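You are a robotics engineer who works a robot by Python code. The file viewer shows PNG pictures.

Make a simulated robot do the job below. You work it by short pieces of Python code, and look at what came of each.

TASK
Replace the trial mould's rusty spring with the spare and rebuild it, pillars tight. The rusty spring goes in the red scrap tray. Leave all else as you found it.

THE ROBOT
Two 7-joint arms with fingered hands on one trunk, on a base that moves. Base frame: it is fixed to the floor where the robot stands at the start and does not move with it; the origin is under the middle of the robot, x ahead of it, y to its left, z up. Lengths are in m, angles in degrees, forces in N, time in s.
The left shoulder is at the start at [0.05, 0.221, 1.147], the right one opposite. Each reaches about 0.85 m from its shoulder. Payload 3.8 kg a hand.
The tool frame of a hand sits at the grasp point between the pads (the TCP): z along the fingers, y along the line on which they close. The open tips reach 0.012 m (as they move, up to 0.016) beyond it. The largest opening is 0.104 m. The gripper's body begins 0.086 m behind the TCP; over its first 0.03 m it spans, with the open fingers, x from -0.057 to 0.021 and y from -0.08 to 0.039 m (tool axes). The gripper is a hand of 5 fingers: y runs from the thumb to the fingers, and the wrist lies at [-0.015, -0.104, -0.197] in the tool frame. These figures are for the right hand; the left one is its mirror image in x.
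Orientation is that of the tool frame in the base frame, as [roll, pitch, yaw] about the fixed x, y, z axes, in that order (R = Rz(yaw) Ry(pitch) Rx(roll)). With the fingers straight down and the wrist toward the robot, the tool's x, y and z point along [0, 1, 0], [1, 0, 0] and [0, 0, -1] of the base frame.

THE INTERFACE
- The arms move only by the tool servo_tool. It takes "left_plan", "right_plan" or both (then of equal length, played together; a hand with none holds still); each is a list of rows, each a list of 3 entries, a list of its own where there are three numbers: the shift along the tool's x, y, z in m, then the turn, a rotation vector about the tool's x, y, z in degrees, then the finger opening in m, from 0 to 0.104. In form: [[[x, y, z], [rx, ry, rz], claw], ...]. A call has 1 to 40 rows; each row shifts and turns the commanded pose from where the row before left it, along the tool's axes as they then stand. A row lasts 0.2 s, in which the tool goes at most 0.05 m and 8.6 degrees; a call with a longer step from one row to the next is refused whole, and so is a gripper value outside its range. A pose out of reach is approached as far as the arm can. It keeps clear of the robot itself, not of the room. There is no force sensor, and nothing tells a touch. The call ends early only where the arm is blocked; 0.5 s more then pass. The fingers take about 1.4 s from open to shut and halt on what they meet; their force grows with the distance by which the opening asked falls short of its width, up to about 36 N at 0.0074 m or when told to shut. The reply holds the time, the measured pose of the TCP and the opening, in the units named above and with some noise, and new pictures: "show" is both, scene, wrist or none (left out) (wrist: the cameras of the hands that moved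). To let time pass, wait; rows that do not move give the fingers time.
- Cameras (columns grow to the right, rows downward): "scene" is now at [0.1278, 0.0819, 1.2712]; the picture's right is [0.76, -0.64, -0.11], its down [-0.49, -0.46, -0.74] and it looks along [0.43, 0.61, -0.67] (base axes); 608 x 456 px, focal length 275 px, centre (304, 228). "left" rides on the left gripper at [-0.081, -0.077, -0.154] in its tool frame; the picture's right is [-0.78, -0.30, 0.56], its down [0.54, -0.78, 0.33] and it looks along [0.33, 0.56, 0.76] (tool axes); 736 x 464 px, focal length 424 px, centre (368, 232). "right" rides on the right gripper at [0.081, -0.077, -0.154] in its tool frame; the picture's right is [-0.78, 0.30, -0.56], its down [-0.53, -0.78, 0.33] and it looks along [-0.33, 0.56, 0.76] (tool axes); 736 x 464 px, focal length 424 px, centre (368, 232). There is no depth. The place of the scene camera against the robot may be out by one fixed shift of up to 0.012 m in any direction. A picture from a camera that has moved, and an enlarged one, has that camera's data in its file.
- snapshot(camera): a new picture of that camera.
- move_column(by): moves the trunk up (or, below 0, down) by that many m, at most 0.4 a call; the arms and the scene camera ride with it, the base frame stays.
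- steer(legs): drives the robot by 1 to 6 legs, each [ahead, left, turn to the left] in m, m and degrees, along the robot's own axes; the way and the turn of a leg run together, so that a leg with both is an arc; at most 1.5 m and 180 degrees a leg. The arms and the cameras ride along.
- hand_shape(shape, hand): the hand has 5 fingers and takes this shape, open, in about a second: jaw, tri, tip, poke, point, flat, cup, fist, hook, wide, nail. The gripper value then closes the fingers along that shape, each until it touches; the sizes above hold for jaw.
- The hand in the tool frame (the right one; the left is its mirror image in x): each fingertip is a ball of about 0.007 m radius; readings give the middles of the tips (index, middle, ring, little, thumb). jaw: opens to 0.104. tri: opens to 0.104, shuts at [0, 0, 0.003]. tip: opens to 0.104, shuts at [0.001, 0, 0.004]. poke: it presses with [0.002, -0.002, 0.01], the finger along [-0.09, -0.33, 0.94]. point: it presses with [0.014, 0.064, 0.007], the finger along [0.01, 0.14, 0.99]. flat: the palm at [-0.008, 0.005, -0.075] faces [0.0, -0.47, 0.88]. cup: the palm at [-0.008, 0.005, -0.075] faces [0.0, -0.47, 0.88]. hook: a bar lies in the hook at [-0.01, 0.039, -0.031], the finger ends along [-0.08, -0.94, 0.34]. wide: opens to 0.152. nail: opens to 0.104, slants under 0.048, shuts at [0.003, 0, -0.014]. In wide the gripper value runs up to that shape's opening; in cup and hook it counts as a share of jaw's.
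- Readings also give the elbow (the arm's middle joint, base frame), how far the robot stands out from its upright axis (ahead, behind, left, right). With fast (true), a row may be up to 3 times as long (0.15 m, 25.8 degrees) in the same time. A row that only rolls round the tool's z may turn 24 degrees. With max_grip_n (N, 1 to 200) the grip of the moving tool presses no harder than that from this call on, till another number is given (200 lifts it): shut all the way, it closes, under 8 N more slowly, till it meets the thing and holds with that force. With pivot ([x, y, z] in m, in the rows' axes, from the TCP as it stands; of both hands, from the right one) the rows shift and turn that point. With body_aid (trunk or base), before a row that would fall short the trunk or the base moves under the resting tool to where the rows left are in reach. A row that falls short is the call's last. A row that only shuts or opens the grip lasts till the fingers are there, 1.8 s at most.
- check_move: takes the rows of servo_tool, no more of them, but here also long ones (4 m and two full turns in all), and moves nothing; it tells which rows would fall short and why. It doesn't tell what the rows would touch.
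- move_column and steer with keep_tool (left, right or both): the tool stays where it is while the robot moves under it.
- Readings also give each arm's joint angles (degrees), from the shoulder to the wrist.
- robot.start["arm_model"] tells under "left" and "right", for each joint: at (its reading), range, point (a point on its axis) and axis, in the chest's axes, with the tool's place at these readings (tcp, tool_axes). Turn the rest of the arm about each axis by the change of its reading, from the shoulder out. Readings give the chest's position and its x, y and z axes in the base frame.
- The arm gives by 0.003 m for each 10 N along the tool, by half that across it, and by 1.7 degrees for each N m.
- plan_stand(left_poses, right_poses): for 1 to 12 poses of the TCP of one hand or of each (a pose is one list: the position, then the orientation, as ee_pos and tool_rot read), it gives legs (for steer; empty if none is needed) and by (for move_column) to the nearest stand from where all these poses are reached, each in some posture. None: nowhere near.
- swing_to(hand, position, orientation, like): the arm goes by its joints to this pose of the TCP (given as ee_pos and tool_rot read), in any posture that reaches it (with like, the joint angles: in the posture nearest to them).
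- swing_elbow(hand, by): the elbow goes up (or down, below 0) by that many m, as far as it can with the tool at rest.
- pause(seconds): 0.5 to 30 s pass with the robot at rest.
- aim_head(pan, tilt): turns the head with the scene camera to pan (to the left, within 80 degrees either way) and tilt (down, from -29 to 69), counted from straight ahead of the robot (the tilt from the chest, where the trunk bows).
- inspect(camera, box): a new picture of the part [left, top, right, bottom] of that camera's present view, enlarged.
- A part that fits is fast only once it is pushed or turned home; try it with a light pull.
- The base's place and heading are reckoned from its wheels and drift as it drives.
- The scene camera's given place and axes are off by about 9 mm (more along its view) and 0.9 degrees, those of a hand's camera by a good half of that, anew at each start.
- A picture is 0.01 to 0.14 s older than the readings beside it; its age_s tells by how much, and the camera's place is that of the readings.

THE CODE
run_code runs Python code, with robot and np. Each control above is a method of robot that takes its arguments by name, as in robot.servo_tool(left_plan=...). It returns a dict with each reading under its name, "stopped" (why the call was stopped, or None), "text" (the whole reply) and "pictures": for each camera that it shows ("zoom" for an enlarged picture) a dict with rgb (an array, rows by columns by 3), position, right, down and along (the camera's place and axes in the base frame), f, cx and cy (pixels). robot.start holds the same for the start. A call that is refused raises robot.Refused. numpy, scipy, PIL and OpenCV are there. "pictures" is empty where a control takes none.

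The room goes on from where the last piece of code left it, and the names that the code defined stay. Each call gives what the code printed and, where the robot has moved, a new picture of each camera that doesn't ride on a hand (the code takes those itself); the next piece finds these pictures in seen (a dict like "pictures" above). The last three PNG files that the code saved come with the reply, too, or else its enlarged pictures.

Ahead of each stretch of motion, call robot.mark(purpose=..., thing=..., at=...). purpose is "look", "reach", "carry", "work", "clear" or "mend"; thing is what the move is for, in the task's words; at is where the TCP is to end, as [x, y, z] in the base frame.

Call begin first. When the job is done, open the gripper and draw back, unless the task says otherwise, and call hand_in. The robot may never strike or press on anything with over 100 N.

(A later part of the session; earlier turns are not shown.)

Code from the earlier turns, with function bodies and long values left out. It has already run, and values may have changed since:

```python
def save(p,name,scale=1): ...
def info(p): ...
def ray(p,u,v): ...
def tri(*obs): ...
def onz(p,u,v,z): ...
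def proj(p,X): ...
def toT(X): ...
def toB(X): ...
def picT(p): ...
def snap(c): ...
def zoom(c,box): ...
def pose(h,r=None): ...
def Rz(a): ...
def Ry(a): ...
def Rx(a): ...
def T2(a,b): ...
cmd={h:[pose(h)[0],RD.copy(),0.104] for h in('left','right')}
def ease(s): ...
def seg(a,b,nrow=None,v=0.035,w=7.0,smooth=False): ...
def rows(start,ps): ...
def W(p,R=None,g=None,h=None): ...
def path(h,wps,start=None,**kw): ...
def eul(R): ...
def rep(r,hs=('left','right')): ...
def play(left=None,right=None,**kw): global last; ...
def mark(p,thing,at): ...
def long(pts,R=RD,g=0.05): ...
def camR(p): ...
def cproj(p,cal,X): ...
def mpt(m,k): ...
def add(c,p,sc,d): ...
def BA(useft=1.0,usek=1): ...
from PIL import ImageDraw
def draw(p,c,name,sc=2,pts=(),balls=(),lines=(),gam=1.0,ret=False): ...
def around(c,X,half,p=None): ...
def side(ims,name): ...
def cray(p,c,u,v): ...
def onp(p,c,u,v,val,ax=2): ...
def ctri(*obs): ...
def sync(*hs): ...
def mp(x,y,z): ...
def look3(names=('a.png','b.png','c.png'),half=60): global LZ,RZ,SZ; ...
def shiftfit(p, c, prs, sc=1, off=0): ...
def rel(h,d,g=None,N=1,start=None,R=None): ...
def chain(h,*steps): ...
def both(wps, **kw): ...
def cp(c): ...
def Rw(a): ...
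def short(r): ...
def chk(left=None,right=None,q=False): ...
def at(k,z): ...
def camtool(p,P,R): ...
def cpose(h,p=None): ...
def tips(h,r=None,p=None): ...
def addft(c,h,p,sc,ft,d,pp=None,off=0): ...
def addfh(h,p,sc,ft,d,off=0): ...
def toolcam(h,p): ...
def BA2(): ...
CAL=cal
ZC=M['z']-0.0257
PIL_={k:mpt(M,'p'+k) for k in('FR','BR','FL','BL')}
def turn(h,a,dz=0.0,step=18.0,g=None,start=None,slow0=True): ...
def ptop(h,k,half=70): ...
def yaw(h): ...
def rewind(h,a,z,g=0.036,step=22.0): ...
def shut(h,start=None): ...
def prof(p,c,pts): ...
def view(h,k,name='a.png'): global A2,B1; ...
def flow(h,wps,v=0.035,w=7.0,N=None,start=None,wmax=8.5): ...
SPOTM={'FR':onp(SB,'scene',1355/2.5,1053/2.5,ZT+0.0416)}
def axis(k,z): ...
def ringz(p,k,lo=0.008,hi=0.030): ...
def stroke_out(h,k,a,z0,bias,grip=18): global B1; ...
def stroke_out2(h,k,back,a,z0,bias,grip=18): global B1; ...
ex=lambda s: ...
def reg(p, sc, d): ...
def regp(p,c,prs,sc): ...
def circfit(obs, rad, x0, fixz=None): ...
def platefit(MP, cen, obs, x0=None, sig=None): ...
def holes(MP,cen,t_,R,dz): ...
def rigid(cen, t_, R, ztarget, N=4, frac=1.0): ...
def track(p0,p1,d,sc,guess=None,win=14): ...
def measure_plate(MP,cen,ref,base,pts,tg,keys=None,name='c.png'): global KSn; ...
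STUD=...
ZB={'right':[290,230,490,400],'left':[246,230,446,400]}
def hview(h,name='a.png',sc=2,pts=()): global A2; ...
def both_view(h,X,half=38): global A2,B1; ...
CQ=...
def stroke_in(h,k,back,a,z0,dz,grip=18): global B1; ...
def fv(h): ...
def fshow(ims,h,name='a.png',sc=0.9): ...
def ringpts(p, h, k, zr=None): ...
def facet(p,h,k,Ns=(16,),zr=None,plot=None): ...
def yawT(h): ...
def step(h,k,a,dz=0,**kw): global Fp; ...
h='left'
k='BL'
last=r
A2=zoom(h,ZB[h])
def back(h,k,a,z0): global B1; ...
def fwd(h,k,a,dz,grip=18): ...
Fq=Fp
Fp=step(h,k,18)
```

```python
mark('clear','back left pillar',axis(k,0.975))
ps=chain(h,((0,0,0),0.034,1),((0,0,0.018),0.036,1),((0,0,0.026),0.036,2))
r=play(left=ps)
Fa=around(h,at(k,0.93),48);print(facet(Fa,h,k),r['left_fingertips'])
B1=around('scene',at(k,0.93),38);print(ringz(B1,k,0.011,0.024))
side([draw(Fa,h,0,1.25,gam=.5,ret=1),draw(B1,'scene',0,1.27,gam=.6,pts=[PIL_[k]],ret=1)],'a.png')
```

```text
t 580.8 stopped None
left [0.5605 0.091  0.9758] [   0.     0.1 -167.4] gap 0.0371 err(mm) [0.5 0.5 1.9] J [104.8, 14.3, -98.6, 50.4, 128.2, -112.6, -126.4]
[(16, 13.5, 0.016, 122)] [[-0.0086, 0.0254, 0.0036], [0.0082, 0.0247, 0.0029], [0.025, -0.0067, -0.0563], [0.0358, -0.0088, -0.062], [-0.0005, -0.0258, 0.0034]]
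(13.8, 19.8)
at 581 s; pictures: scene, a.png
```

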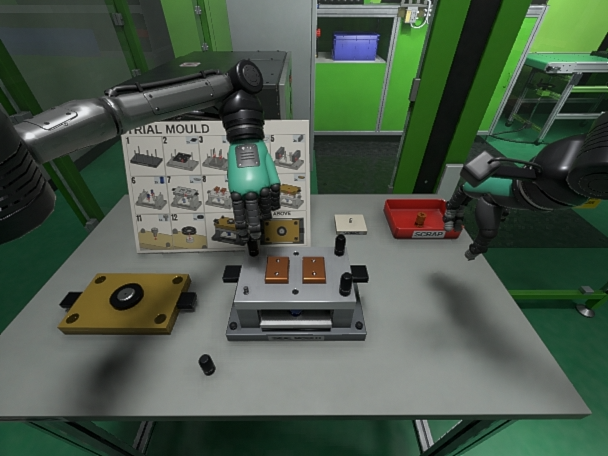

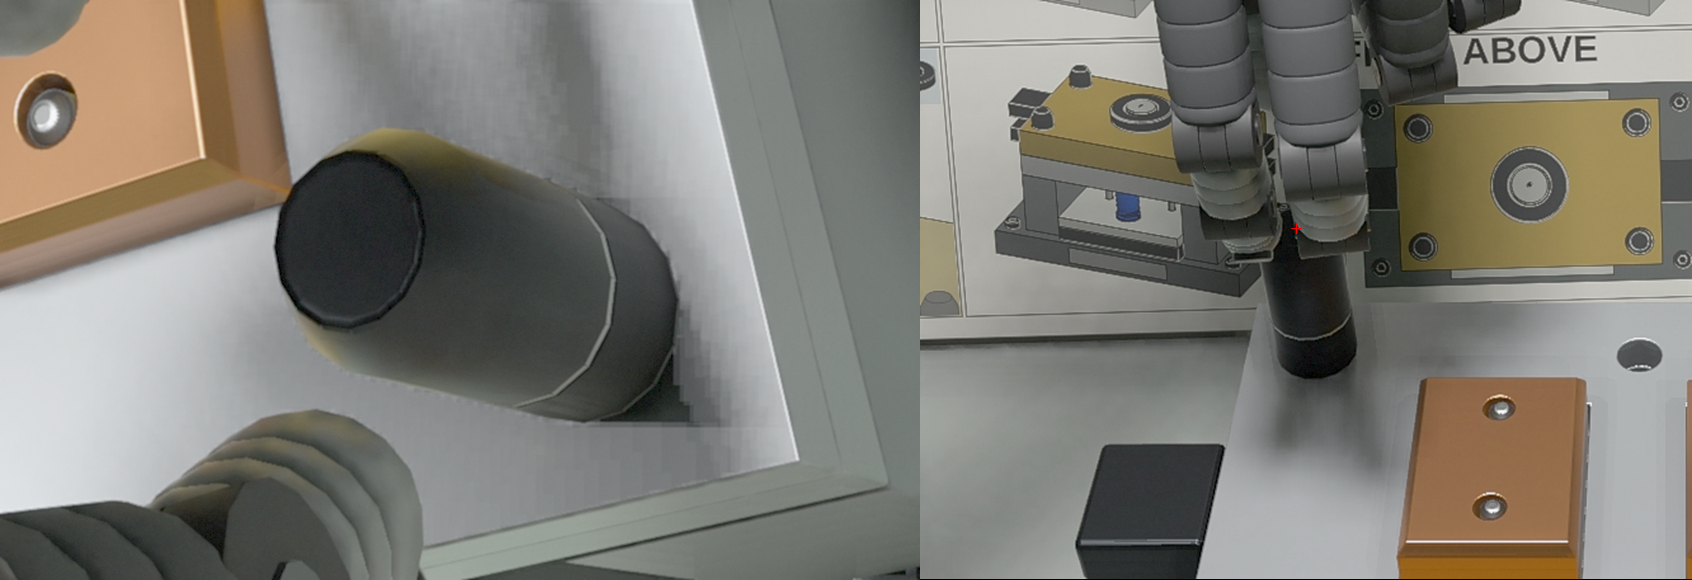

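```python
k='FL';S_=SPOTM[k]
wps=[((0.55,0.11,0.982),Rw(-115),0.038),((0.52,0.14,0.982),Rw(-45),0.04),((0.46,0.158,0.96),Rw(20),0.04),((0.41,0.157,0.92),Rw(55),0.04),((S_[0]+0.002,S_[1],0.885),Rw(68),0.04),((S_[0],S_[1],0.862),Rw(70),0.04)]
ps=flow(h,wps,v=0.035,w=8.2,wmax=8.55)
ok,r=chk(left=ps);print(len(ps))
if ok:
    mark('reach','front left pillar',[S_[0],S_[1],0.8245])
    play(left=ps,max_grip_n=15)
    hview(h,'a.png',2,pts=[S_])
```

```text
every row is in reach
32
t 587.7 stopped None
left [0.3919 0.1532 0.8634] [-0.1  0.1 69.7] gap 0.0404 err(mm) [ 0.3 -1.1  1.4] J [115.8, 32.2, -121.7, 132.2, 78.0, -100.0, 167.5]
cam tcp [0.3923 0.1536 0.8637] [[-0.0096, 0.027, 0.0043], [0.0093, 0.0265, 0.0028], [0.025, -0.0067, -0.0563], [0.0358, -0.0088, -0.062], [-0.0005, -0.0275, 0.0027]]
at 588 s; pictures: scene, a.png
```

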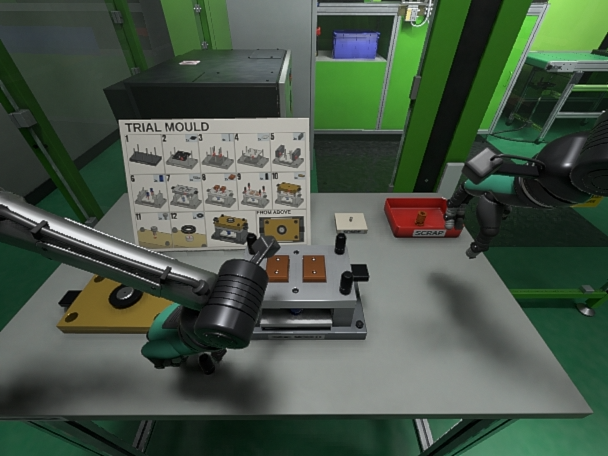

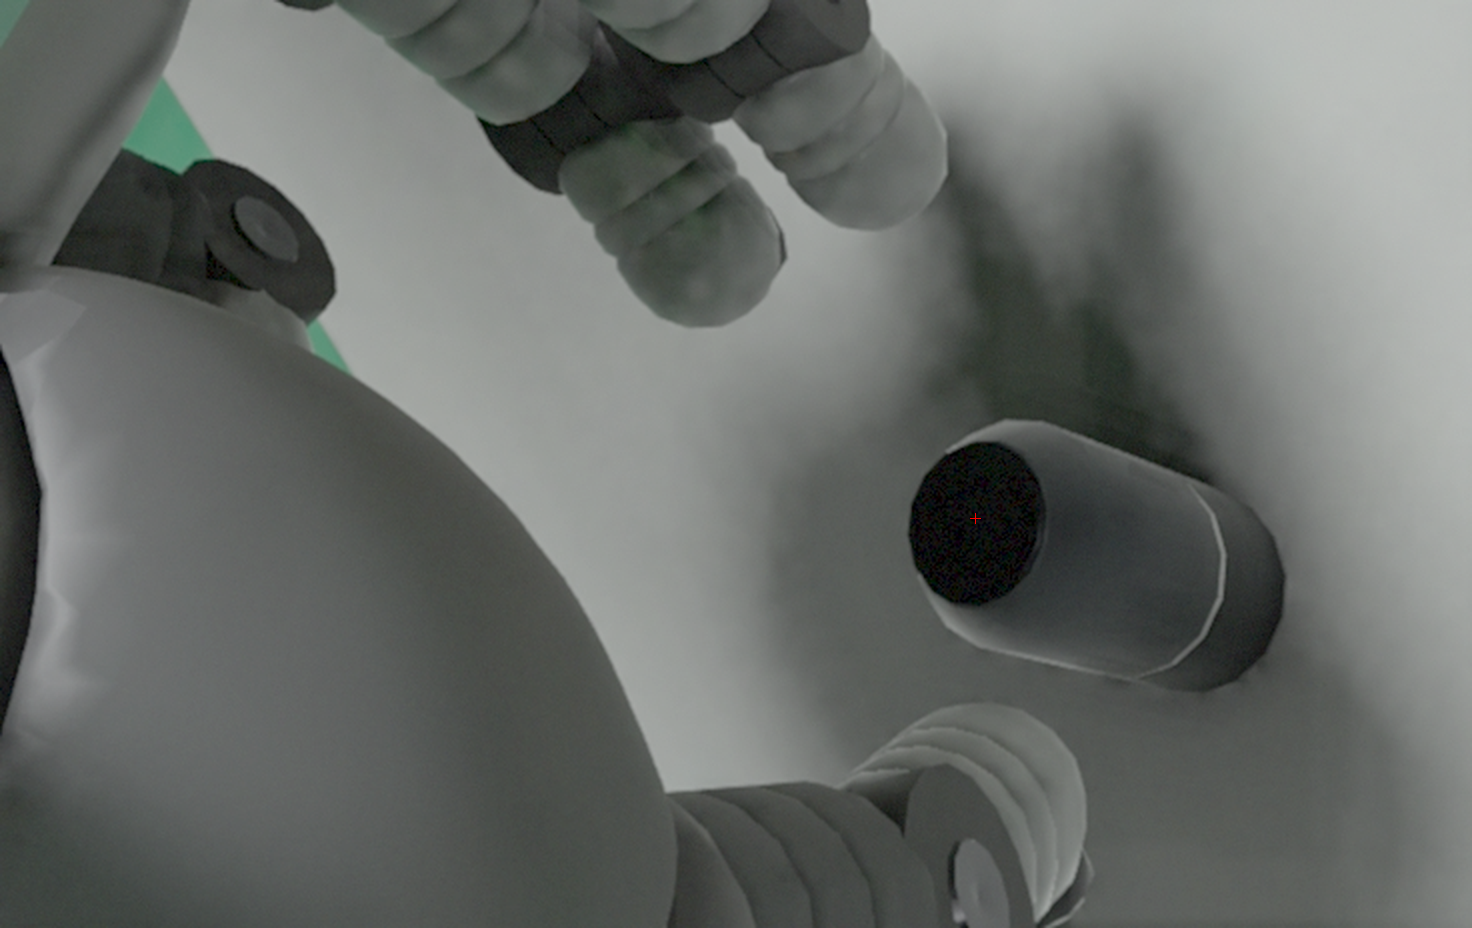

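```python
c=np.array([0.3907,0.1537])
ps=flow(h,[((c[0],c[1],0.84),None,0.038),((c[0],c[1],0.8228),None,0.034)],v=0.014)
ps+=rel(h,(0,0,0),0.03,1,start=ps[-1]);ps+=shut(h,ps[-1])
p2=flow(h,[((c[0]+0.001,c[1],0.865),None,None),((0.398,0.148,0.93),Rw(68),None),((0.435,0.118,0.968),Rw(66),None),((STUD[k][0],STUD[k][1],0.962),Rw(65),None),((STUD[k][0],STUD[k][1],0.946),Rw(65),None)],v=0.028,w=8,start=ps[-1])
ok,r=chk(left=ps+p2);print(len(ps),len(p2))
if ok:
    r=play(left=ps,max_grip_n=15);print(r['left_fingertips'])
    if 0.008<r['left_finger_gap']<0.017 and abs(r['left_fingertips'][4][0])<0.004:
        mark('carry','front left pillar',[STUD[k][0],STUD[k][1],0.937])
        play(left=p2)
        both_view(h,STUD[k])
        for nm in CQ:
            a=np.round(cproj(A2,CAL[h],CQ[nm])*2);b=np.round(cproj(B1,CAL['scene'],CQ[nm])*2)
            print(nm,a if 0<a[0]<1472 and 0<a[1]<928 else '',b if 0<b[0]<1216 and 0<b[1]<912 else '')
    else: hview(h)
```

```text
every row is in reach
7 11
t 590.7 stopped None
left [0.3906 0.1537 0.8253] [-0.  -0.1 69.6] gap 0.0111 err(mm) [-0.1 -0.   2.5] J [111.5, 29.8, -125.5, 129.7, 73.1, -97.0, 169.8]
[[-0.0098, 0.012, 0.0038], [0.0076, 0.014, 0.0043], [0.0256, -0.0069, -0.0603], [0.0363, -0.0078, -0.0655], [-0.0001, -0.0144, 0.0028]]
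t 593.3 stopped None
left [0.4724 0.0894 0.9475] [-0.1  0.  64.8] gap 0.0112 err(mm) [ 1.8 -1.   1.5] J [126.7, 20.7, -116.6, 113.9, 90.5, -98.3, 150.3]
cam tcp [0.4727 0.0891 0.9471] [[-0.0098, 0.012, 0.0038], [0.0087, 0.0134, 0.0048], [0.0252, -0.005, -0.0656], [0.037, -0.0055, -0.0712], [-0.0001, -0.0144, 0.0028]]
cFL [849. 605.] [477. 621.]
cFR  
cBL  
cBR  
hFL [1068.  561.] [619. 510.]
hFR  
hBL  [709.  42.]
hBR  
hF  [1212.  507.]
hB  
tFR  
tBR  
tFL [942.  60.] [336. 345.]
tBL  [379. 189.]
eFL  [986. 286.]
eBL  [1001.  131.]
eFR  
eBR
at 593 s; pictures: scene, a.png, b.png
```

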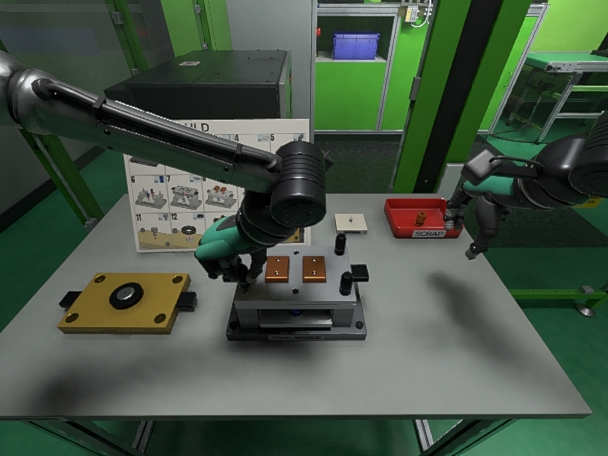

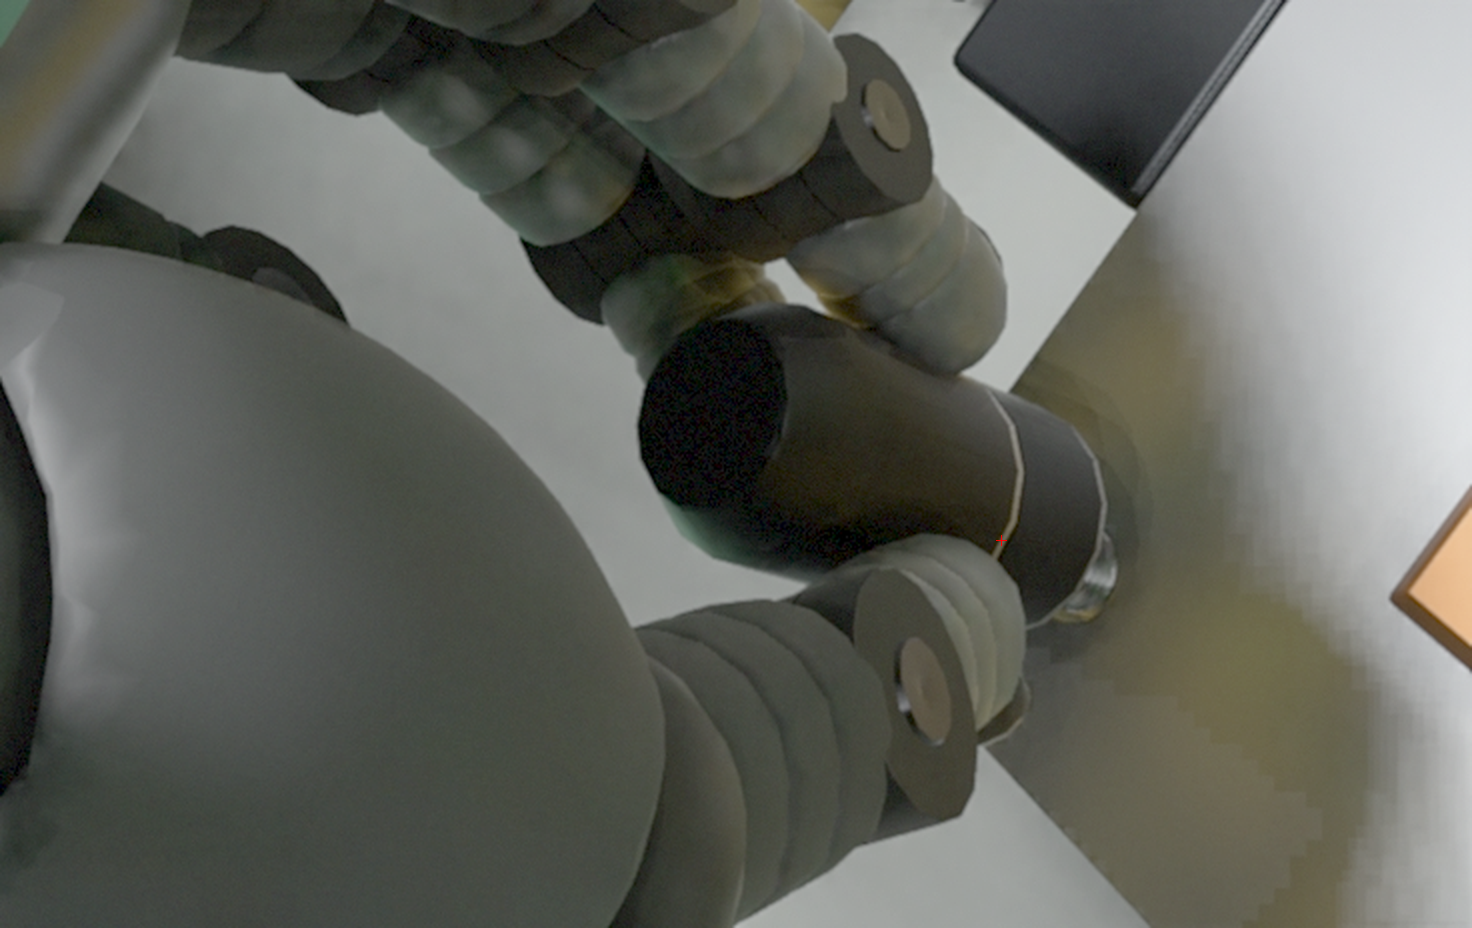

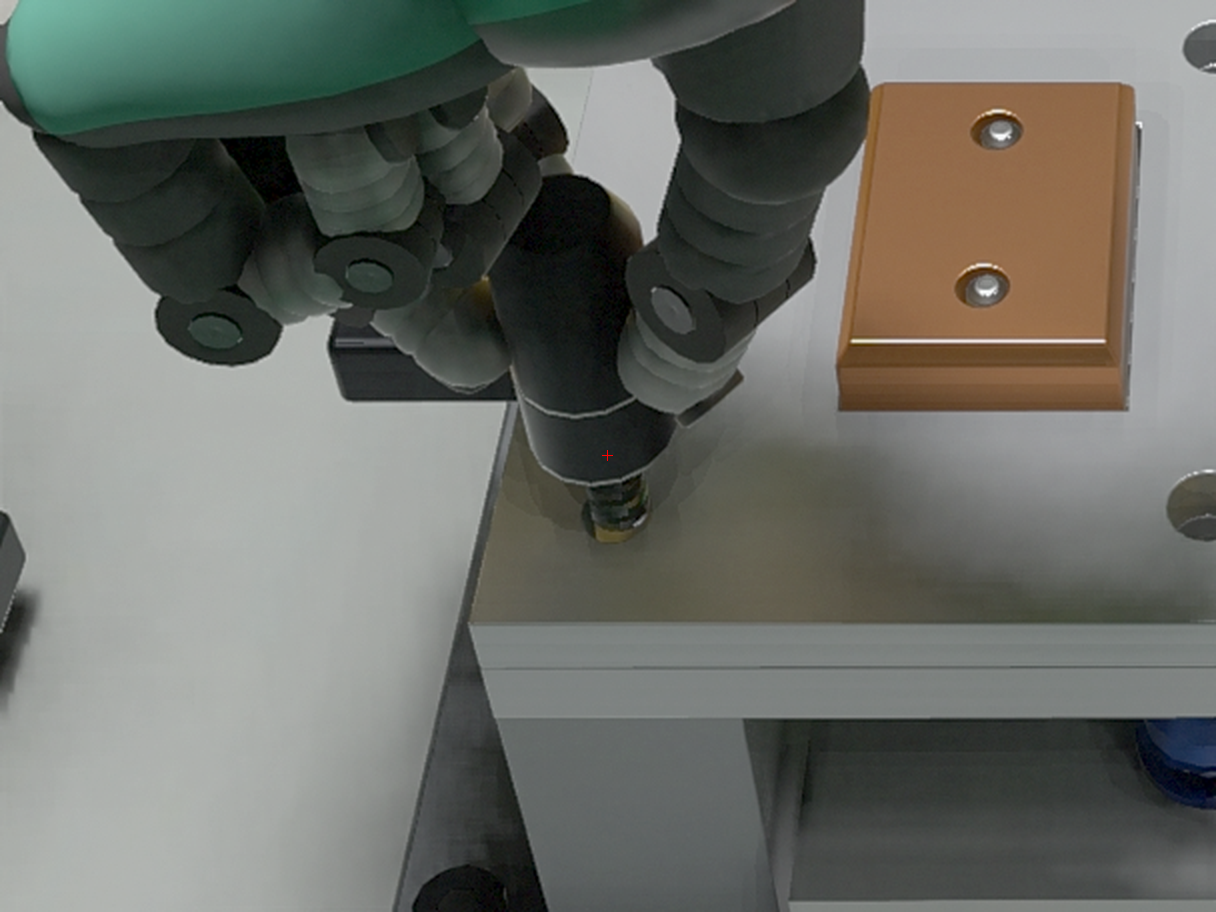

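```python
Ar=regp(A2,h,[(CQ['cFL'],(857.8,610.8)),(CQ['tFL'],(955,62))],2)
Br=regp(B1,'scene',[(CQ['cFL'],(470,623)),(CQ['hF'],(1207,505)),(CQ['eFL'],(984,285)),(CQ['eBL'],(998,129))],2)
footH=[(1073,426),(1096,459),(1105,506),(1099,552),(1077,591),(1050,622)];footS=[(536,458),(556,477),(587,486),(617,482),(645,468),(666,446)]
x,e=circfit([(Ar,h,2,footH),(Br,'scene',2,footS)],0.0098,[*STUD[k][:2],0.925]);print(x,e)
for z in (0.924,0.925):
    print(z,circfit([(Ar,h,2,footH)],0.0098,[*STUD[k][:2],z],z)[0],circfit([(Br,'scene',2,footS)],0.0098,[*STUD[k][:2],z],z)[0])
print('hole',circfit([(Ar,h,2,[(1110,536),(1117,565),(1112,596),(1095,617),(1070,623)])],0.0046,[*STUD[k][:2],ZC],ZC),circfit([(Br,'scene',2,[(582,516),(589,535),(610,543),(636,535),(651,512)])],0.0046,[*STUD[k][:2],ZC],ZC))
ringH=[(990,391),(1013,426),(1021,470),(1013,520),(996,554)];ringS=[(522,399),(548,413),(578,417),(607,411),(631,399)]
print('ring',circfit([(Ar,h,2,ringH),(Br,'scene',2,ringS)],0.0098,[*STUD[k][:2],0.938]))
print('top',onp(Ar,h,713/2,413/2,x[2]+0.0416),STUD[k])
def studview(Ar,Br,h,k,x):
    th=np.linspace(0,2*np.pi,40);out=[]
    for P,c_,sc in((Br,'scene',8),(Ar,h,6)):
        o=np.round(cproj(P,CAL[c_],np.r_[STUD[k][:2],0.913])*sc-np.array([360,300])).astype(int)
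        im=draw(P,c_,0,sc,gam=.5,ret=1).crop((o[0],o[1],o[0]+720,o[1]+600));d=ImageDraw.Draw(im)
        for cen,rad,col in((np.r_[STUD[k][:2],ZC],0.004,(255,0,0)),(np.r_[STUD[k][:2],ZC+0.006],0.004,(255,255,0)),(x,0.0098,(0,255,0))):
            for u,v in cproj(P,CAL[c_],cen+np.c_[rad*np.cos(th),rad*np.sin(th),0*th])*sc-o:d.ellipse([u-1,v-1,u+1,v+1],fill=col)
        out.append(im)
    side(out,'a.png')
studview(Ar,Br,h,k,x)
```

```text
reg left [-0.6  1.8 -0.7] [ 1.   0.2 -1.1 -0.2]
reg scene [ 1.  -0.4 -1.4] [ 0.2 -0.8  0.9  1.  -1.  -0.3 -0.3  0.2]
[0.4726 0.0905 0.9238] [ 0.23  0.13 -0.13 -0.2  -0.46 -0.15 -0.44 -0.18  0.19  0.27  0.22  0.16]
0.924 [0.4728 0.0907 0.924 ] [0.4724 0.0901 0.924 ]
0.925 [0.473  0.0901 0.925 ] [0.4716 0.0898 0.925 ]
hole (array([0.4698, 0.0909, 0.9079]), array([ 0.13, -0.15, -0.  ,  0.1 , -0.02])) (array([0.4698, 0.0899, 0.9079]), array([ 0.06, -0.  ,  0.02, -0.01,  0.07]))
ring (array([0.4729, 0.0909, 0.9376]), array([ 0.11,  0.12, -0.01, -0.17, -0.3 , -0.13, -0.15,  0.05,  0.14,  0.27]))
top [0.4737 0.0906 0.9654] [0.4706 0.0904 0.9199]
at 593 s; pictures: a.png
```

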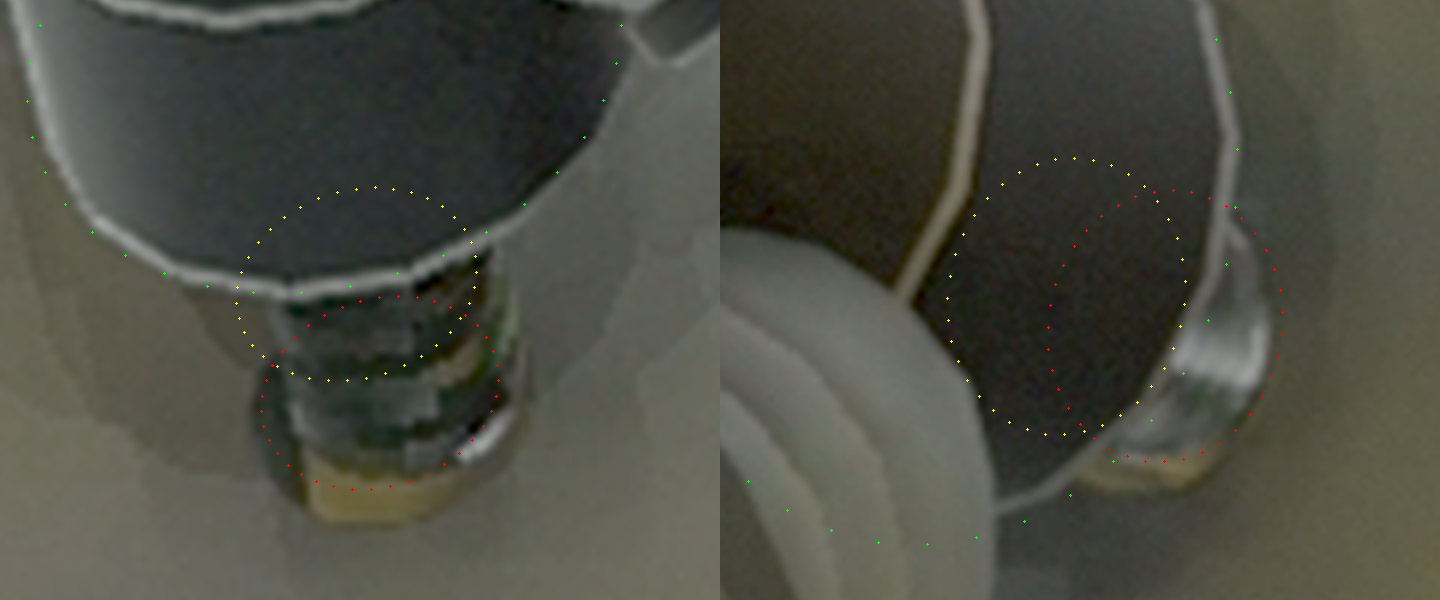

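```python
play(left=chain(h,((-0.0016,-0.0002,-0.002),None,3)))
both_view(h,STUD[k])
side([draw(A2,h,0,1.25,gam=.5,ret=1),draw(B1,'scene',0,1.27,gam=.6,ret=1)],'c.png')
```

```text
t 594.1 stopped None
left [0.4694 0.0896 0.945 ] [-0.1  0.  64.8] gap 0.01 err(mm) [ 0.4 -0.6  1. ] J [126.5, 20.5, -116.6, 114.2, 90.5, -98.2, 150.8]
cam tcp [0.4699 0.0885 0.9459] [[-0.0084, 0.0131, 0.005], [0.0084, 0.0128, 0.0032], [0.0249, -0.0041, -0.065], [0.037, -0.0055, -0.0712], [-0.0009, -0.0137, 0.0027]]
at 594 s; pictures: scene, a.png, b.png, c.png
```

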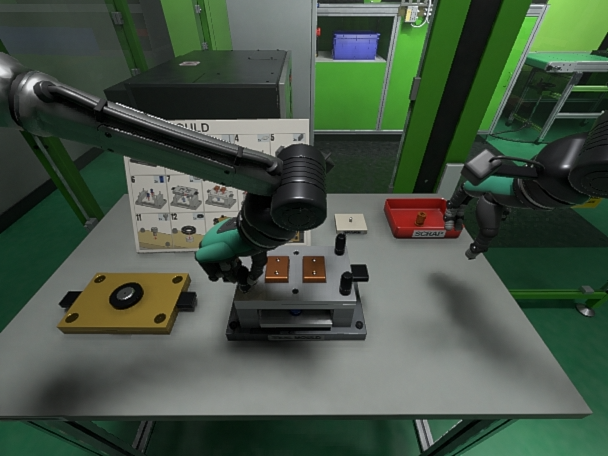

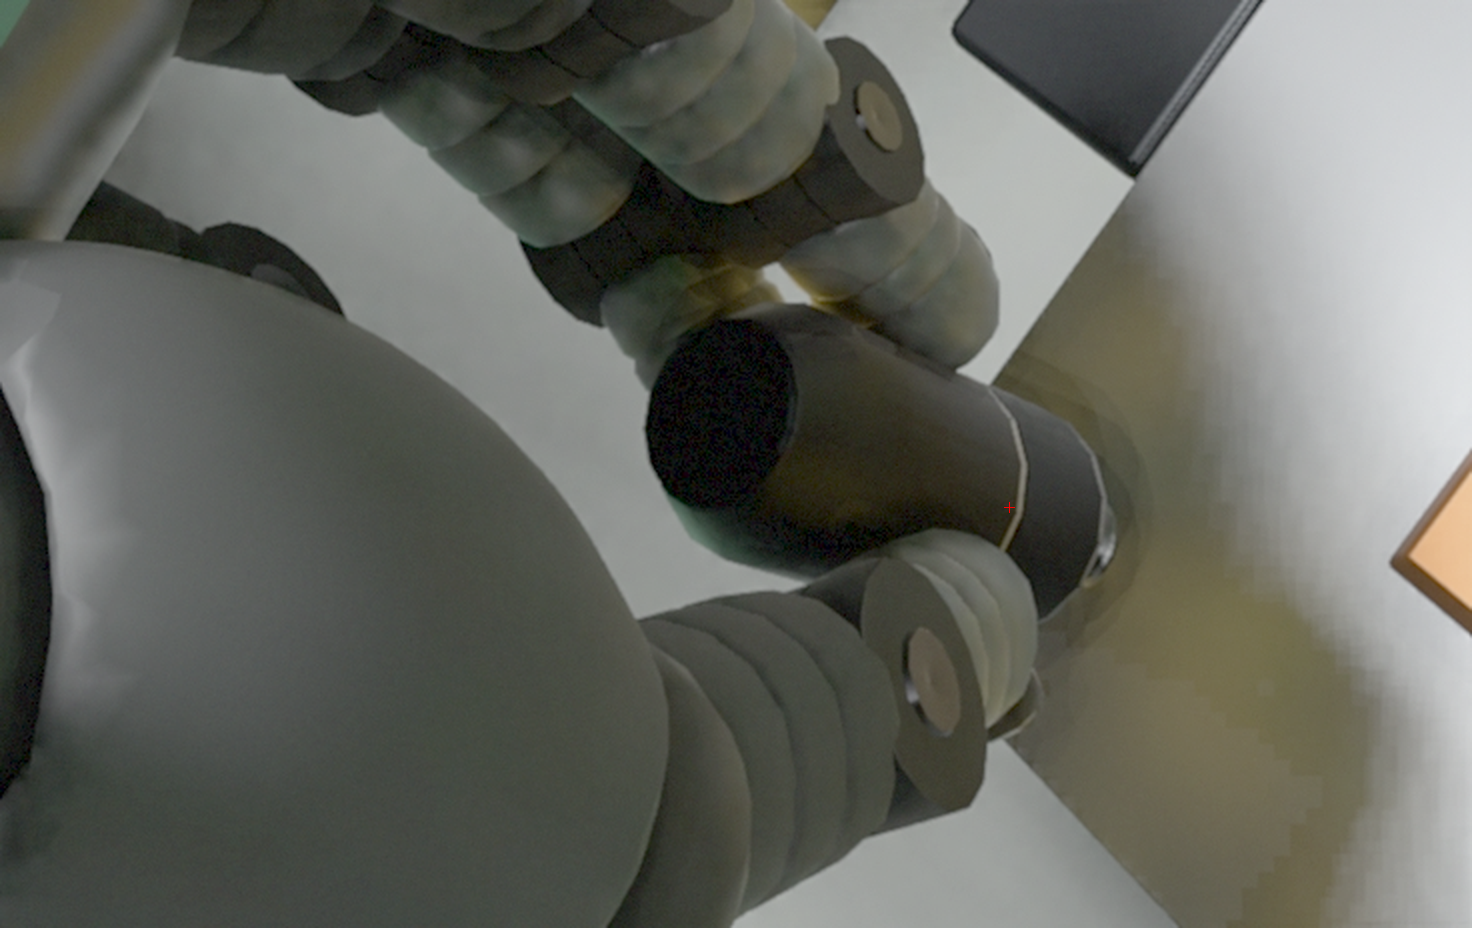

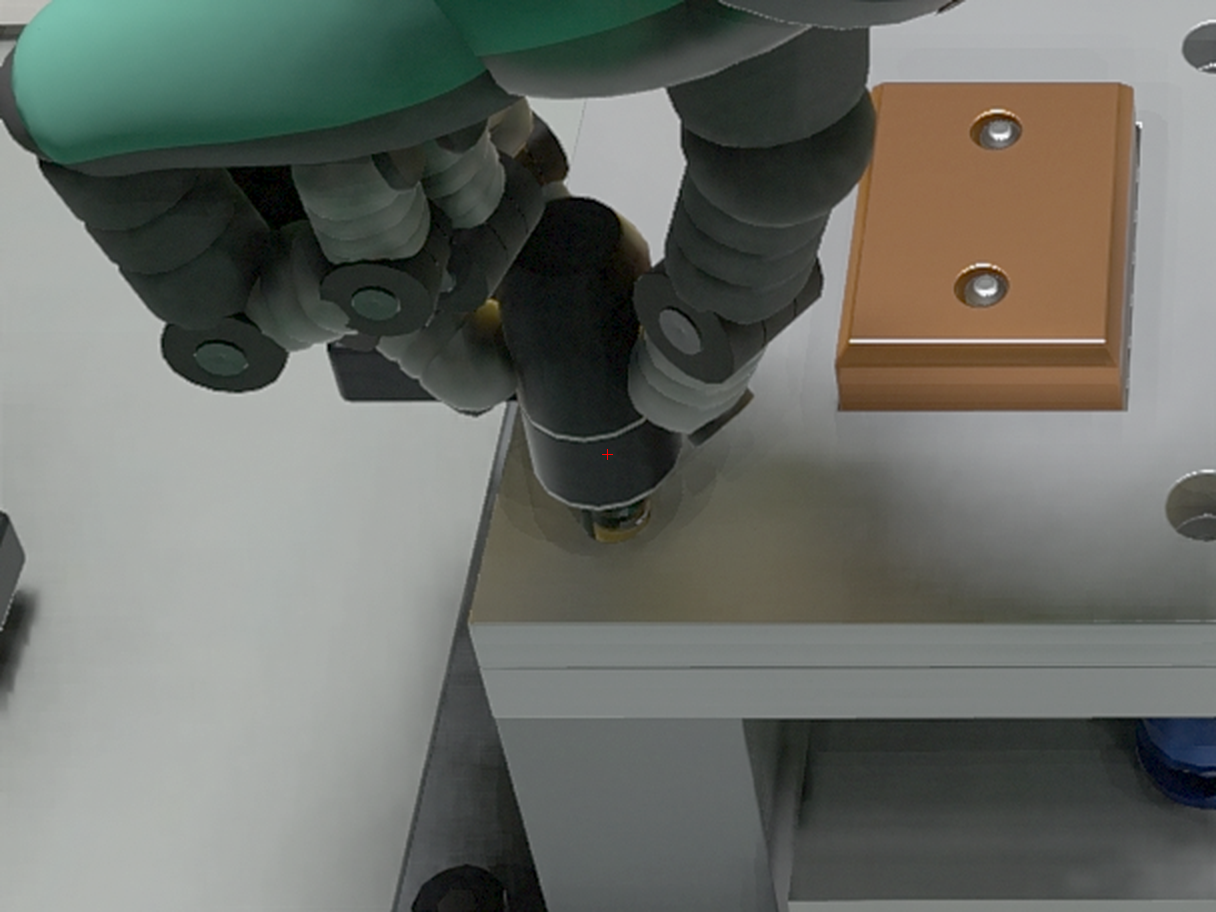

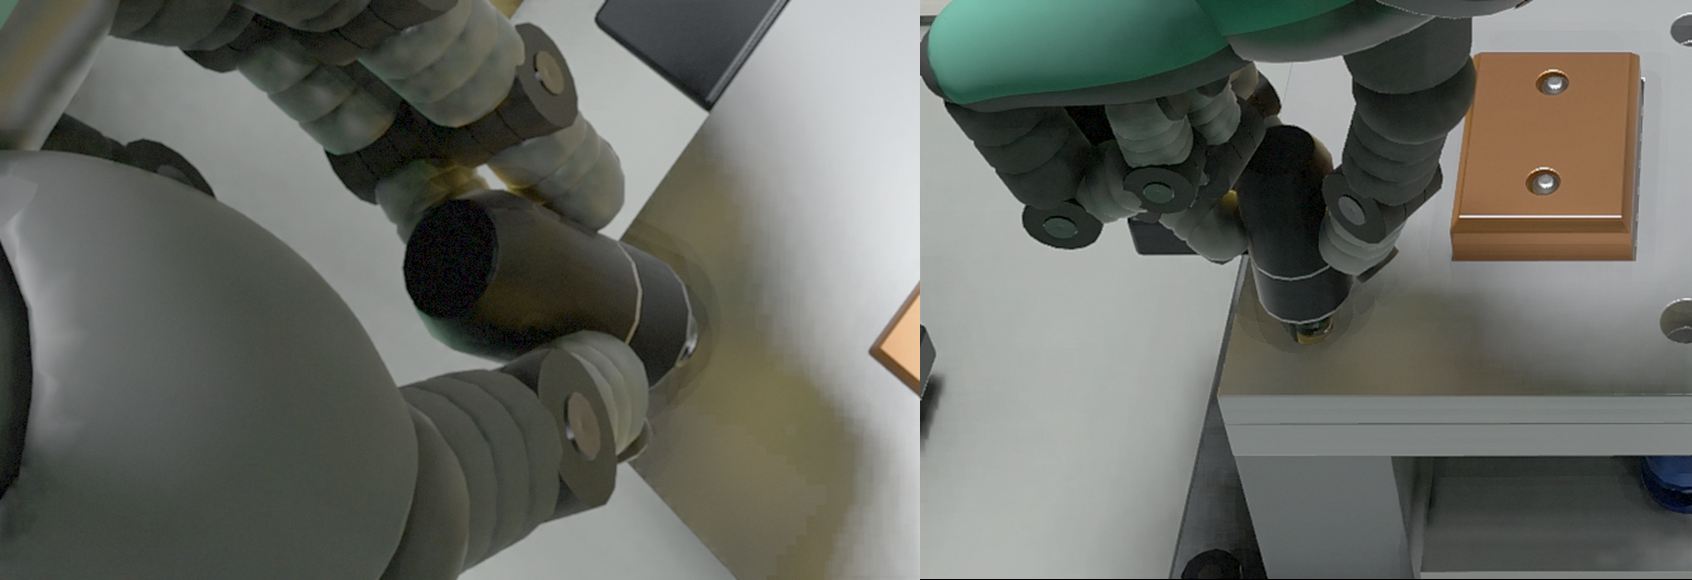

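```python
def isect(a,b,c,d):
    a,b,c,d=map(np.array,(a,b,c,d));t=np.linalg.solve(np.c_[b-a,c-d],c-a)[0];return tuple(a+t*(b-a))
cf=isect((1136,178),(991,385),(1006,741),(1180,927));print(cf)
Ar=regp(A2,h,[(CQ['cFL'],cf),(CQ['tFL'],(952,32))],2)
Br=regp(B1,'scene',[(CQ['cFL'],(469.5,622.5)),(CQ['hF'],(1206,505)),(CQ['eFL'],(983,285)),(CQ['eBL'],(997,129))],2)
footH=[(1072,426),(1096,459),(1105,505),(1098,551),(1077,591),(1048,618)];footS=[(541,482),(561,501),(592,510),(622,506),(650,491),(671,469)]
x,e=circfit([(Ar,h,2,footH),(Br,'scene',2,footS)],0.0098,[*STUD[k][:2],0.922]);print(x,e)
for z in (0.921,0.922):
    print(z,circfit([(Ar,h,2,footH)],0.0098,[*STUD[k][:2],z],z)[0],circfit([(Br,'scene',2,footS)],0.0098,[*STUD[k][:2],z],z)[0])
```

```text
(np.float64(854.8259668508288), np.float64(579.4001714612307))
reg left [ 0.   0.9 -0.8] [ 0.6  0.1 -0.6 -0.1]
reg scene [ 0.9 -0.5 -1.2] [ 0.2 -0.7  0.9  0.9 -0.9 -0.3 -0.2  0.2]
[0.4703 0.0897 0.9217] [ 0.08  0.11 -0.06 -0.18 -0.26 -0.29 -0.42 -0.16  0.2   0.28  0.11  0.11]
0.921 [0.4703 0.0902 0.921 ] [0.4707 0.0895 0.921 ]
0.922 [0.4705 0.0897 0.922 ] [0.47   0.0893 0.922 ]
at 594 s; pictures: none, as the robot has not moved
```

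```python
play(left=chain(h,((0.0002,0.0003,-0.0065),None,4)))
A2=zoom(h,ZB[h]);B1=around('scene',STUD[k],38);print('cam tcp',cpose(h,A2)[0],last[h+'_fingertips'])
side([draw(A2,h,0,1.25,gam=.5,ret=1),draw(B1,'scene',0,1.27,gam=.6,ret=1)],'a.png');print(ringz(B1,k,0.011,0.032))
```

```text
t 595.2 stopped None
left [0.4699 0.0909 0.9388] [-0.1  0.  64.8] gap 0.0112 err(mm) [0.7 0.4 1.3] J [125.9, 20.6, -117.1, 114.5, 89.8, -97.8, 151.2]
cam tcp [0.4697 0.0903 0.9384] [[-0.009, 0.0119, 0.0041], [0.0072, 0.0134, 0.0028], [0.0249, -0.0041, -0.065], [0.037, -0.0055, -0.0712], [0.0003, -0.0144, 0.0024]]
(21.3, 23.2)
at 595 s; pictures: scene, a.png
```

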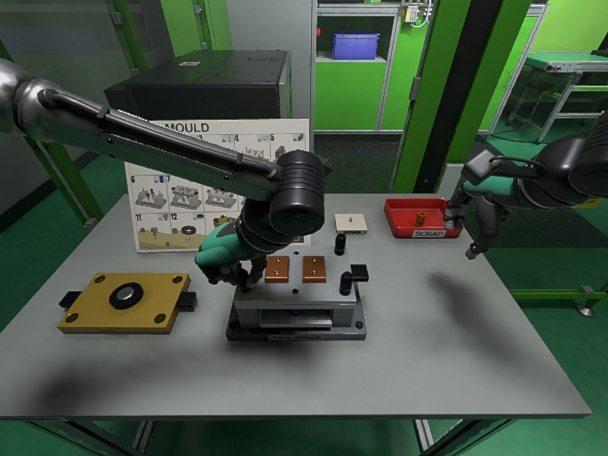

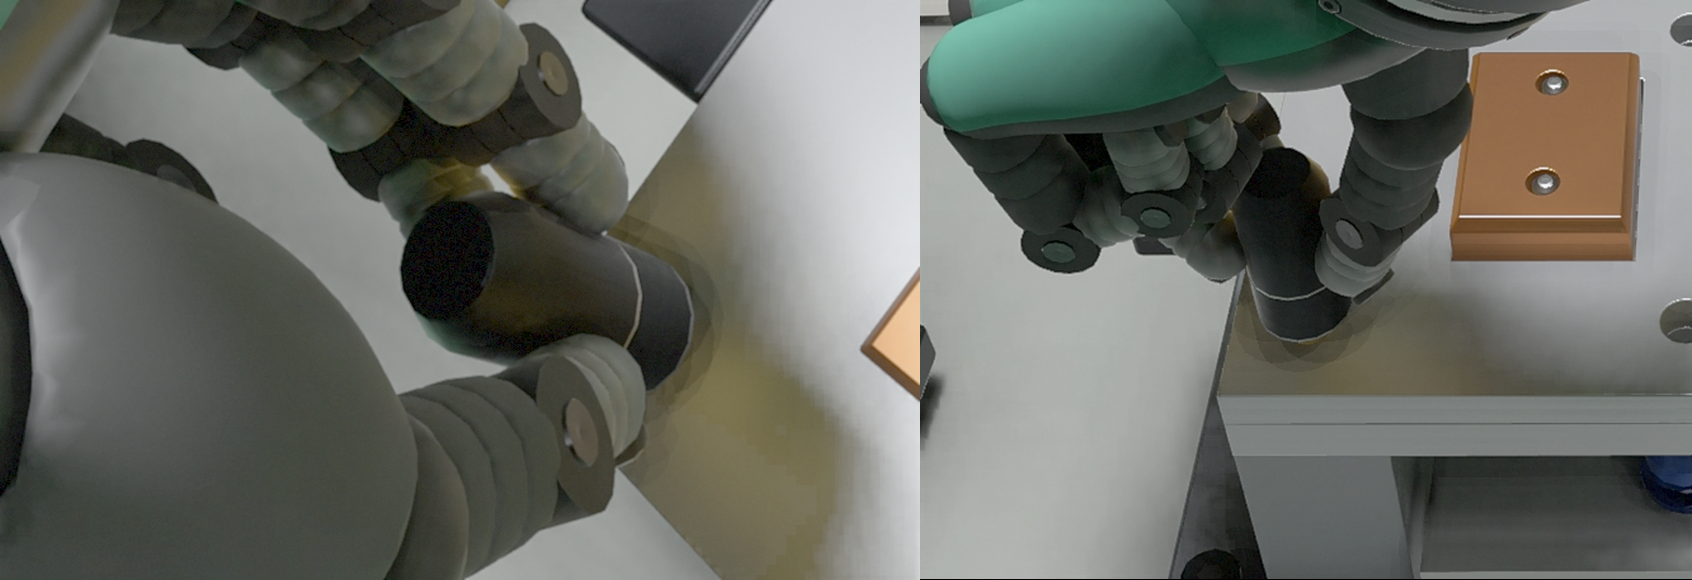

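```python
mark('work','front left pillar',axis(k,0.931))
s=cmd[h]
ps=seg(s,[np.r_[0.4703,0.0902,0.933],s[1],0.0],nrow=3)
ps+=turn(h,-273,-0.0011,step=22,start=ps[-1])
ok,r=chk(left=ps)
if ok:
    r=play(left=ps,max_grip_n=16);print(r['left_fingertips'])
    z=back(h,k,280,0.934)
    draw(B1,'scene','a.png',1.5,gam=.6,pts=[PIL_[k]])
```

```text
every row is in reach
t 599.2 stopped None
left [0.4691 0.0889 0.9358] [ -0.1  -0.  151.9] gap 0.0112 err(mm) [-1.2 -1.3  3.9] J [108.4, 20.2, -106.1, 83.4, 121.4, -110.2, -145.6]
[[-0.009, 0.0119, 0.0041], [0.0095, 0.0131, 0.003], [0.0249, -0.0041, -0.065], [0.037, -0.0055, -0.0712], [-0.001, -0.0143, 0.0032]]
t 603.0 stopped None
left [0.4702 0.0891 0.9348] [ 0.  -0.1 71.6] gap 0.0333 err(mm) [-0.1 -1.1  0.8] J [122.5, 19.9, -115.0, 111.2, 91.3, -101.6, 156.0]
ring (17.5, 30.4)
at 603 s; pictures: scene, a.png
```

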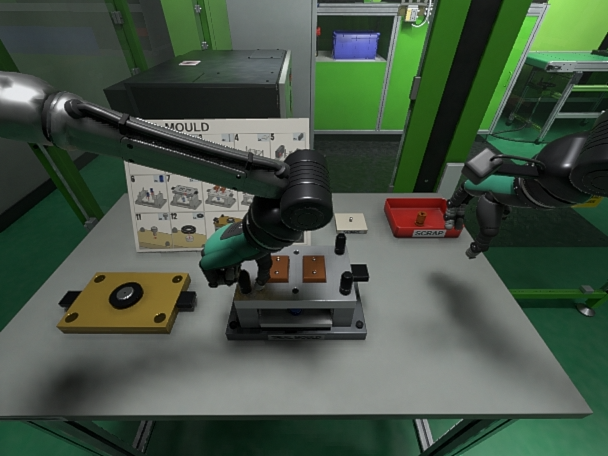

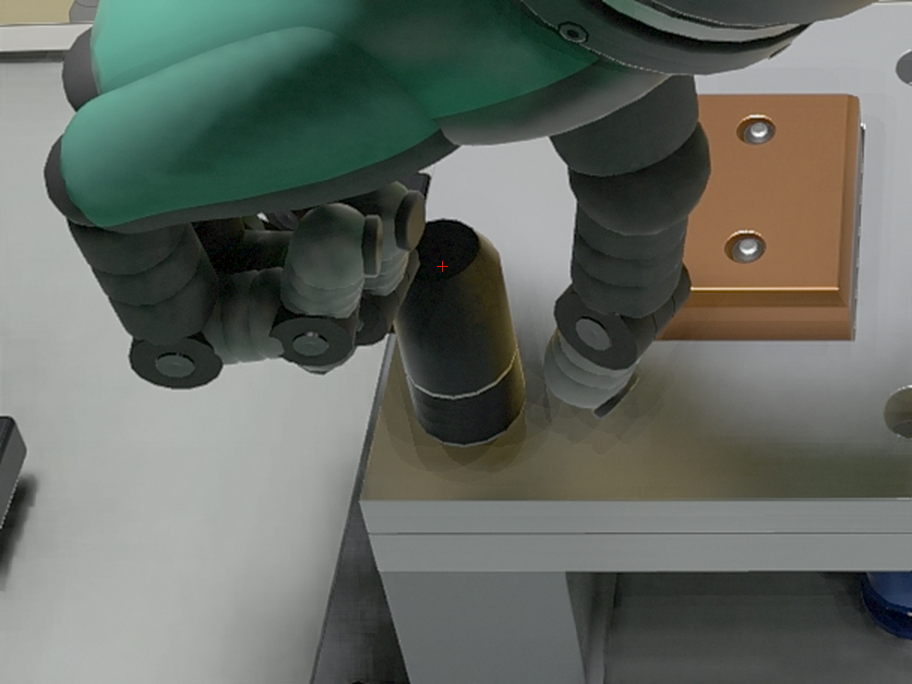

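```python
prev=z[0]
for i in range(4):
    r=fwd(h,k,280,-0.0015)
    if r['stopped'] or abs(r[h+'_fingertips'][4][0])>0.005: print('halt');break
    z=back(h,k,280,0.9335-0.001*i)
    if z is None or z[0]>prev-0.3: print('halt2');break
    prev=z[0]
draw(B1,'scene','a.png',1.5,gam=.6,pts=[PIL_[k]])
```

```text
t 607.2 stopped None
left [0.472  0.0919 0.9357] [  0.1   0.1 151.9] gap 0.0124 err(mm) [1.7 1.7 3.2] J [109.1, 20.4, -106.4, 83.9, 121.7, -109.9, -145.8]
[[-0.0078, 0.0114, 0.004], [0.0085, 0.0141, 0.0024]] [0.0001, -0.0132, 0.0035] 152
t 611.9 stopped None
left [0.469  0.0888 0.9351] [ 0.   0.1 71.8] gap 0.0341 err(mm) [-1.3 -1.4  1.6] J [122.3, 20.1, -114.8, 111.4, 91.3, -101.7, 156.3]
ring (16.8, 30.6)
t 616.6 stopped None
left [0.4688 0.0894 0.9348] [  0.7  -0.3 151.8] gap 0.0096 err(mm) [-1.5 -0.8  2.8] J [108.8, 20.1, -106.4, 83.4, 122.3, -110.1, -146.2]
[[-0.0108, 0.0105, 0.0036], [0.0081, 0.0103, 0.0032]] [0.0, -0.0144, 0.0021] 152
t 621.1 stopped None
left [0.471  0.0884 0.9362] [-0.1 -0.1 71.7] gap 0.0346 err(mm) [ 0.7 -1.8  3.7] J [120.3, 20.2, -114.0, 110.7, 89.8, -102.4, 156.1]
ring (15.7, 29.6)
t 625.5 stopped None
left [0.4695 0.0921 0.9332] [  0.1   0.2 151.4] gap 0.0113 err(mm) [-0.8  1.9  2.2] J [108.8, 20.4, -106.4, 83.9, 121.4, -109.8, -146.2]
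[[-0.0085, 0.0098, 0.0039], [0.0078, 0.0136, 0.004]] [-0.0019, -0.0139, 0.002] 152
t 630.2 stopped None
left [0.4694 0.0898 0.9342] [-0.2 -0.1 71.7] gap 0.0332 err(mm) [-0.9 -0.4  2.7] J [120.5, 20.3, -114.6, 111.0, 89.8, -101.8, 156.3]
ring (14.4, 32.1)
t 634.9 stopped None
left [0.4701 0.0914 0.9342] [  0.4   0.2 151.5] gap 0.0103 err(mm) [-0.2  1.2  4.2] J [107.3, 20.4, -105.4, 83.4, 120.5, -110.3, -146.1]
[[-0.0077, 0.012, 0.0036], [0.0096, 0.0108, 0.0047]] [-0.0005, -0.0143, 0.0025] 152
t 639.7 stopped None
left [0.4699 0.0902 0.9334] [-0.3  0.1 71.8] gap 0.0325 err(mm) [-0.4 -0.   2.9] J [120.7, 20.1, -114.8, 111.1, 89.9, -101.6, 156.6]
ring (13.7, 30.6)
at 640 s; pictures: scene, a.png
```

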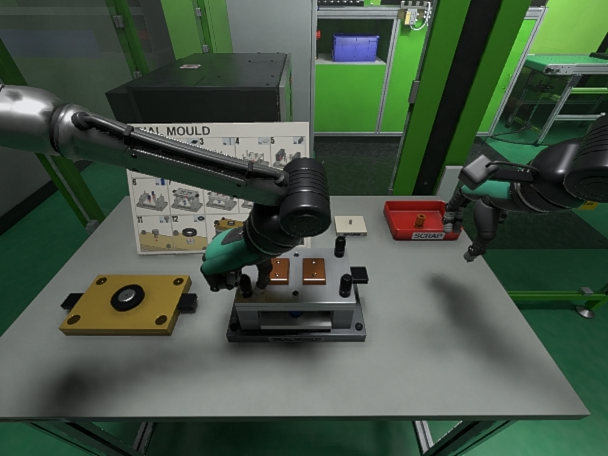

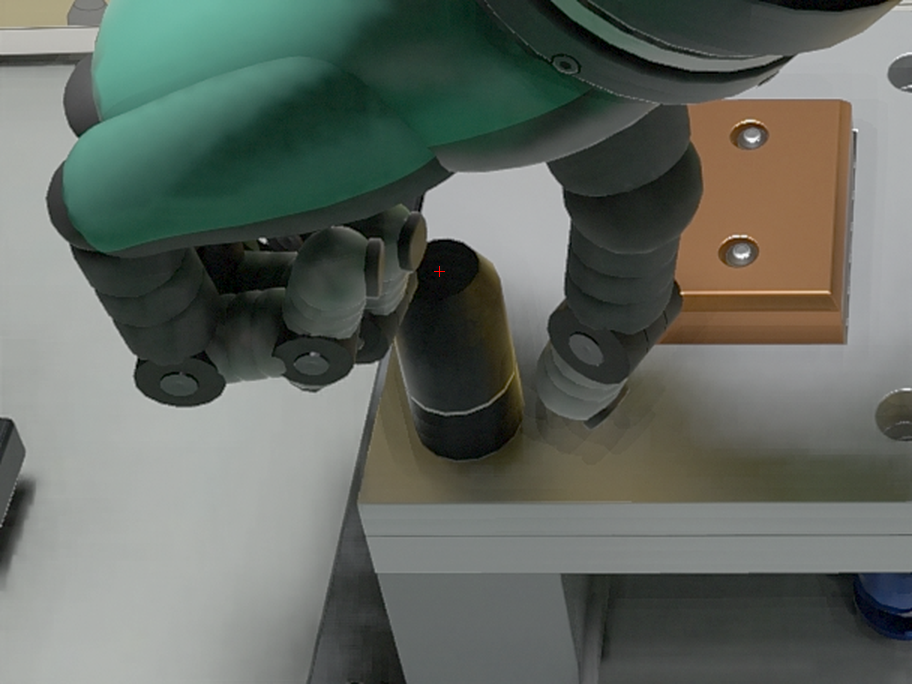

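```python
Fq=fv(h);print(facet(Fq,h,k))
r=fwd(h,k,185,-0.0006,20)
Fp=fv(h);print(facet(Fp,h,k));Fq=Fp
if -0.007<r[h+'_fingertips'][4][0]<0.003: Fp=step(h,k,20)
fshow([Fq,Fp],h,'b.png')
```

```text
[(16, 16.8, 0.019, 123)]
t 643.6 stopped None
left [0.4701 0.0907 0.9327] [   0.3    0.1 -113.5] gap 0.011 err(mm) [-0.2  0.5  2.8] J [105.7, 48.9, -101.9, 102.5, 128.0, -66.7, -70.1]
[[-0.0101, 0.0122, 0.004], [0.0088, 0.0109, 0.0023]] [-0.0047, -0.014, 0.0024] -113
[(16, 7.9, 0.017, 55)]
t 644.7 stopped None
left [0.4712 0.0888 0.9325] [   0.3   -0.  -133. ] gap 0.0108 err(mm) [ 0.9 -1.4  2.6] J [102.3, 42.0, -98.7, 94.4, 129.9, -79.5, -86.7]
facet [(16, 17.9, 0.014, 52)] ring (16.6, 3.3) [[-0.0083, 0.0119, 0.0034], [0.0089, 0.0096, 0.0028]] [-0.0062, -0.014, 0.0043] -133
at 645 s; pictures: scene, b.png
```

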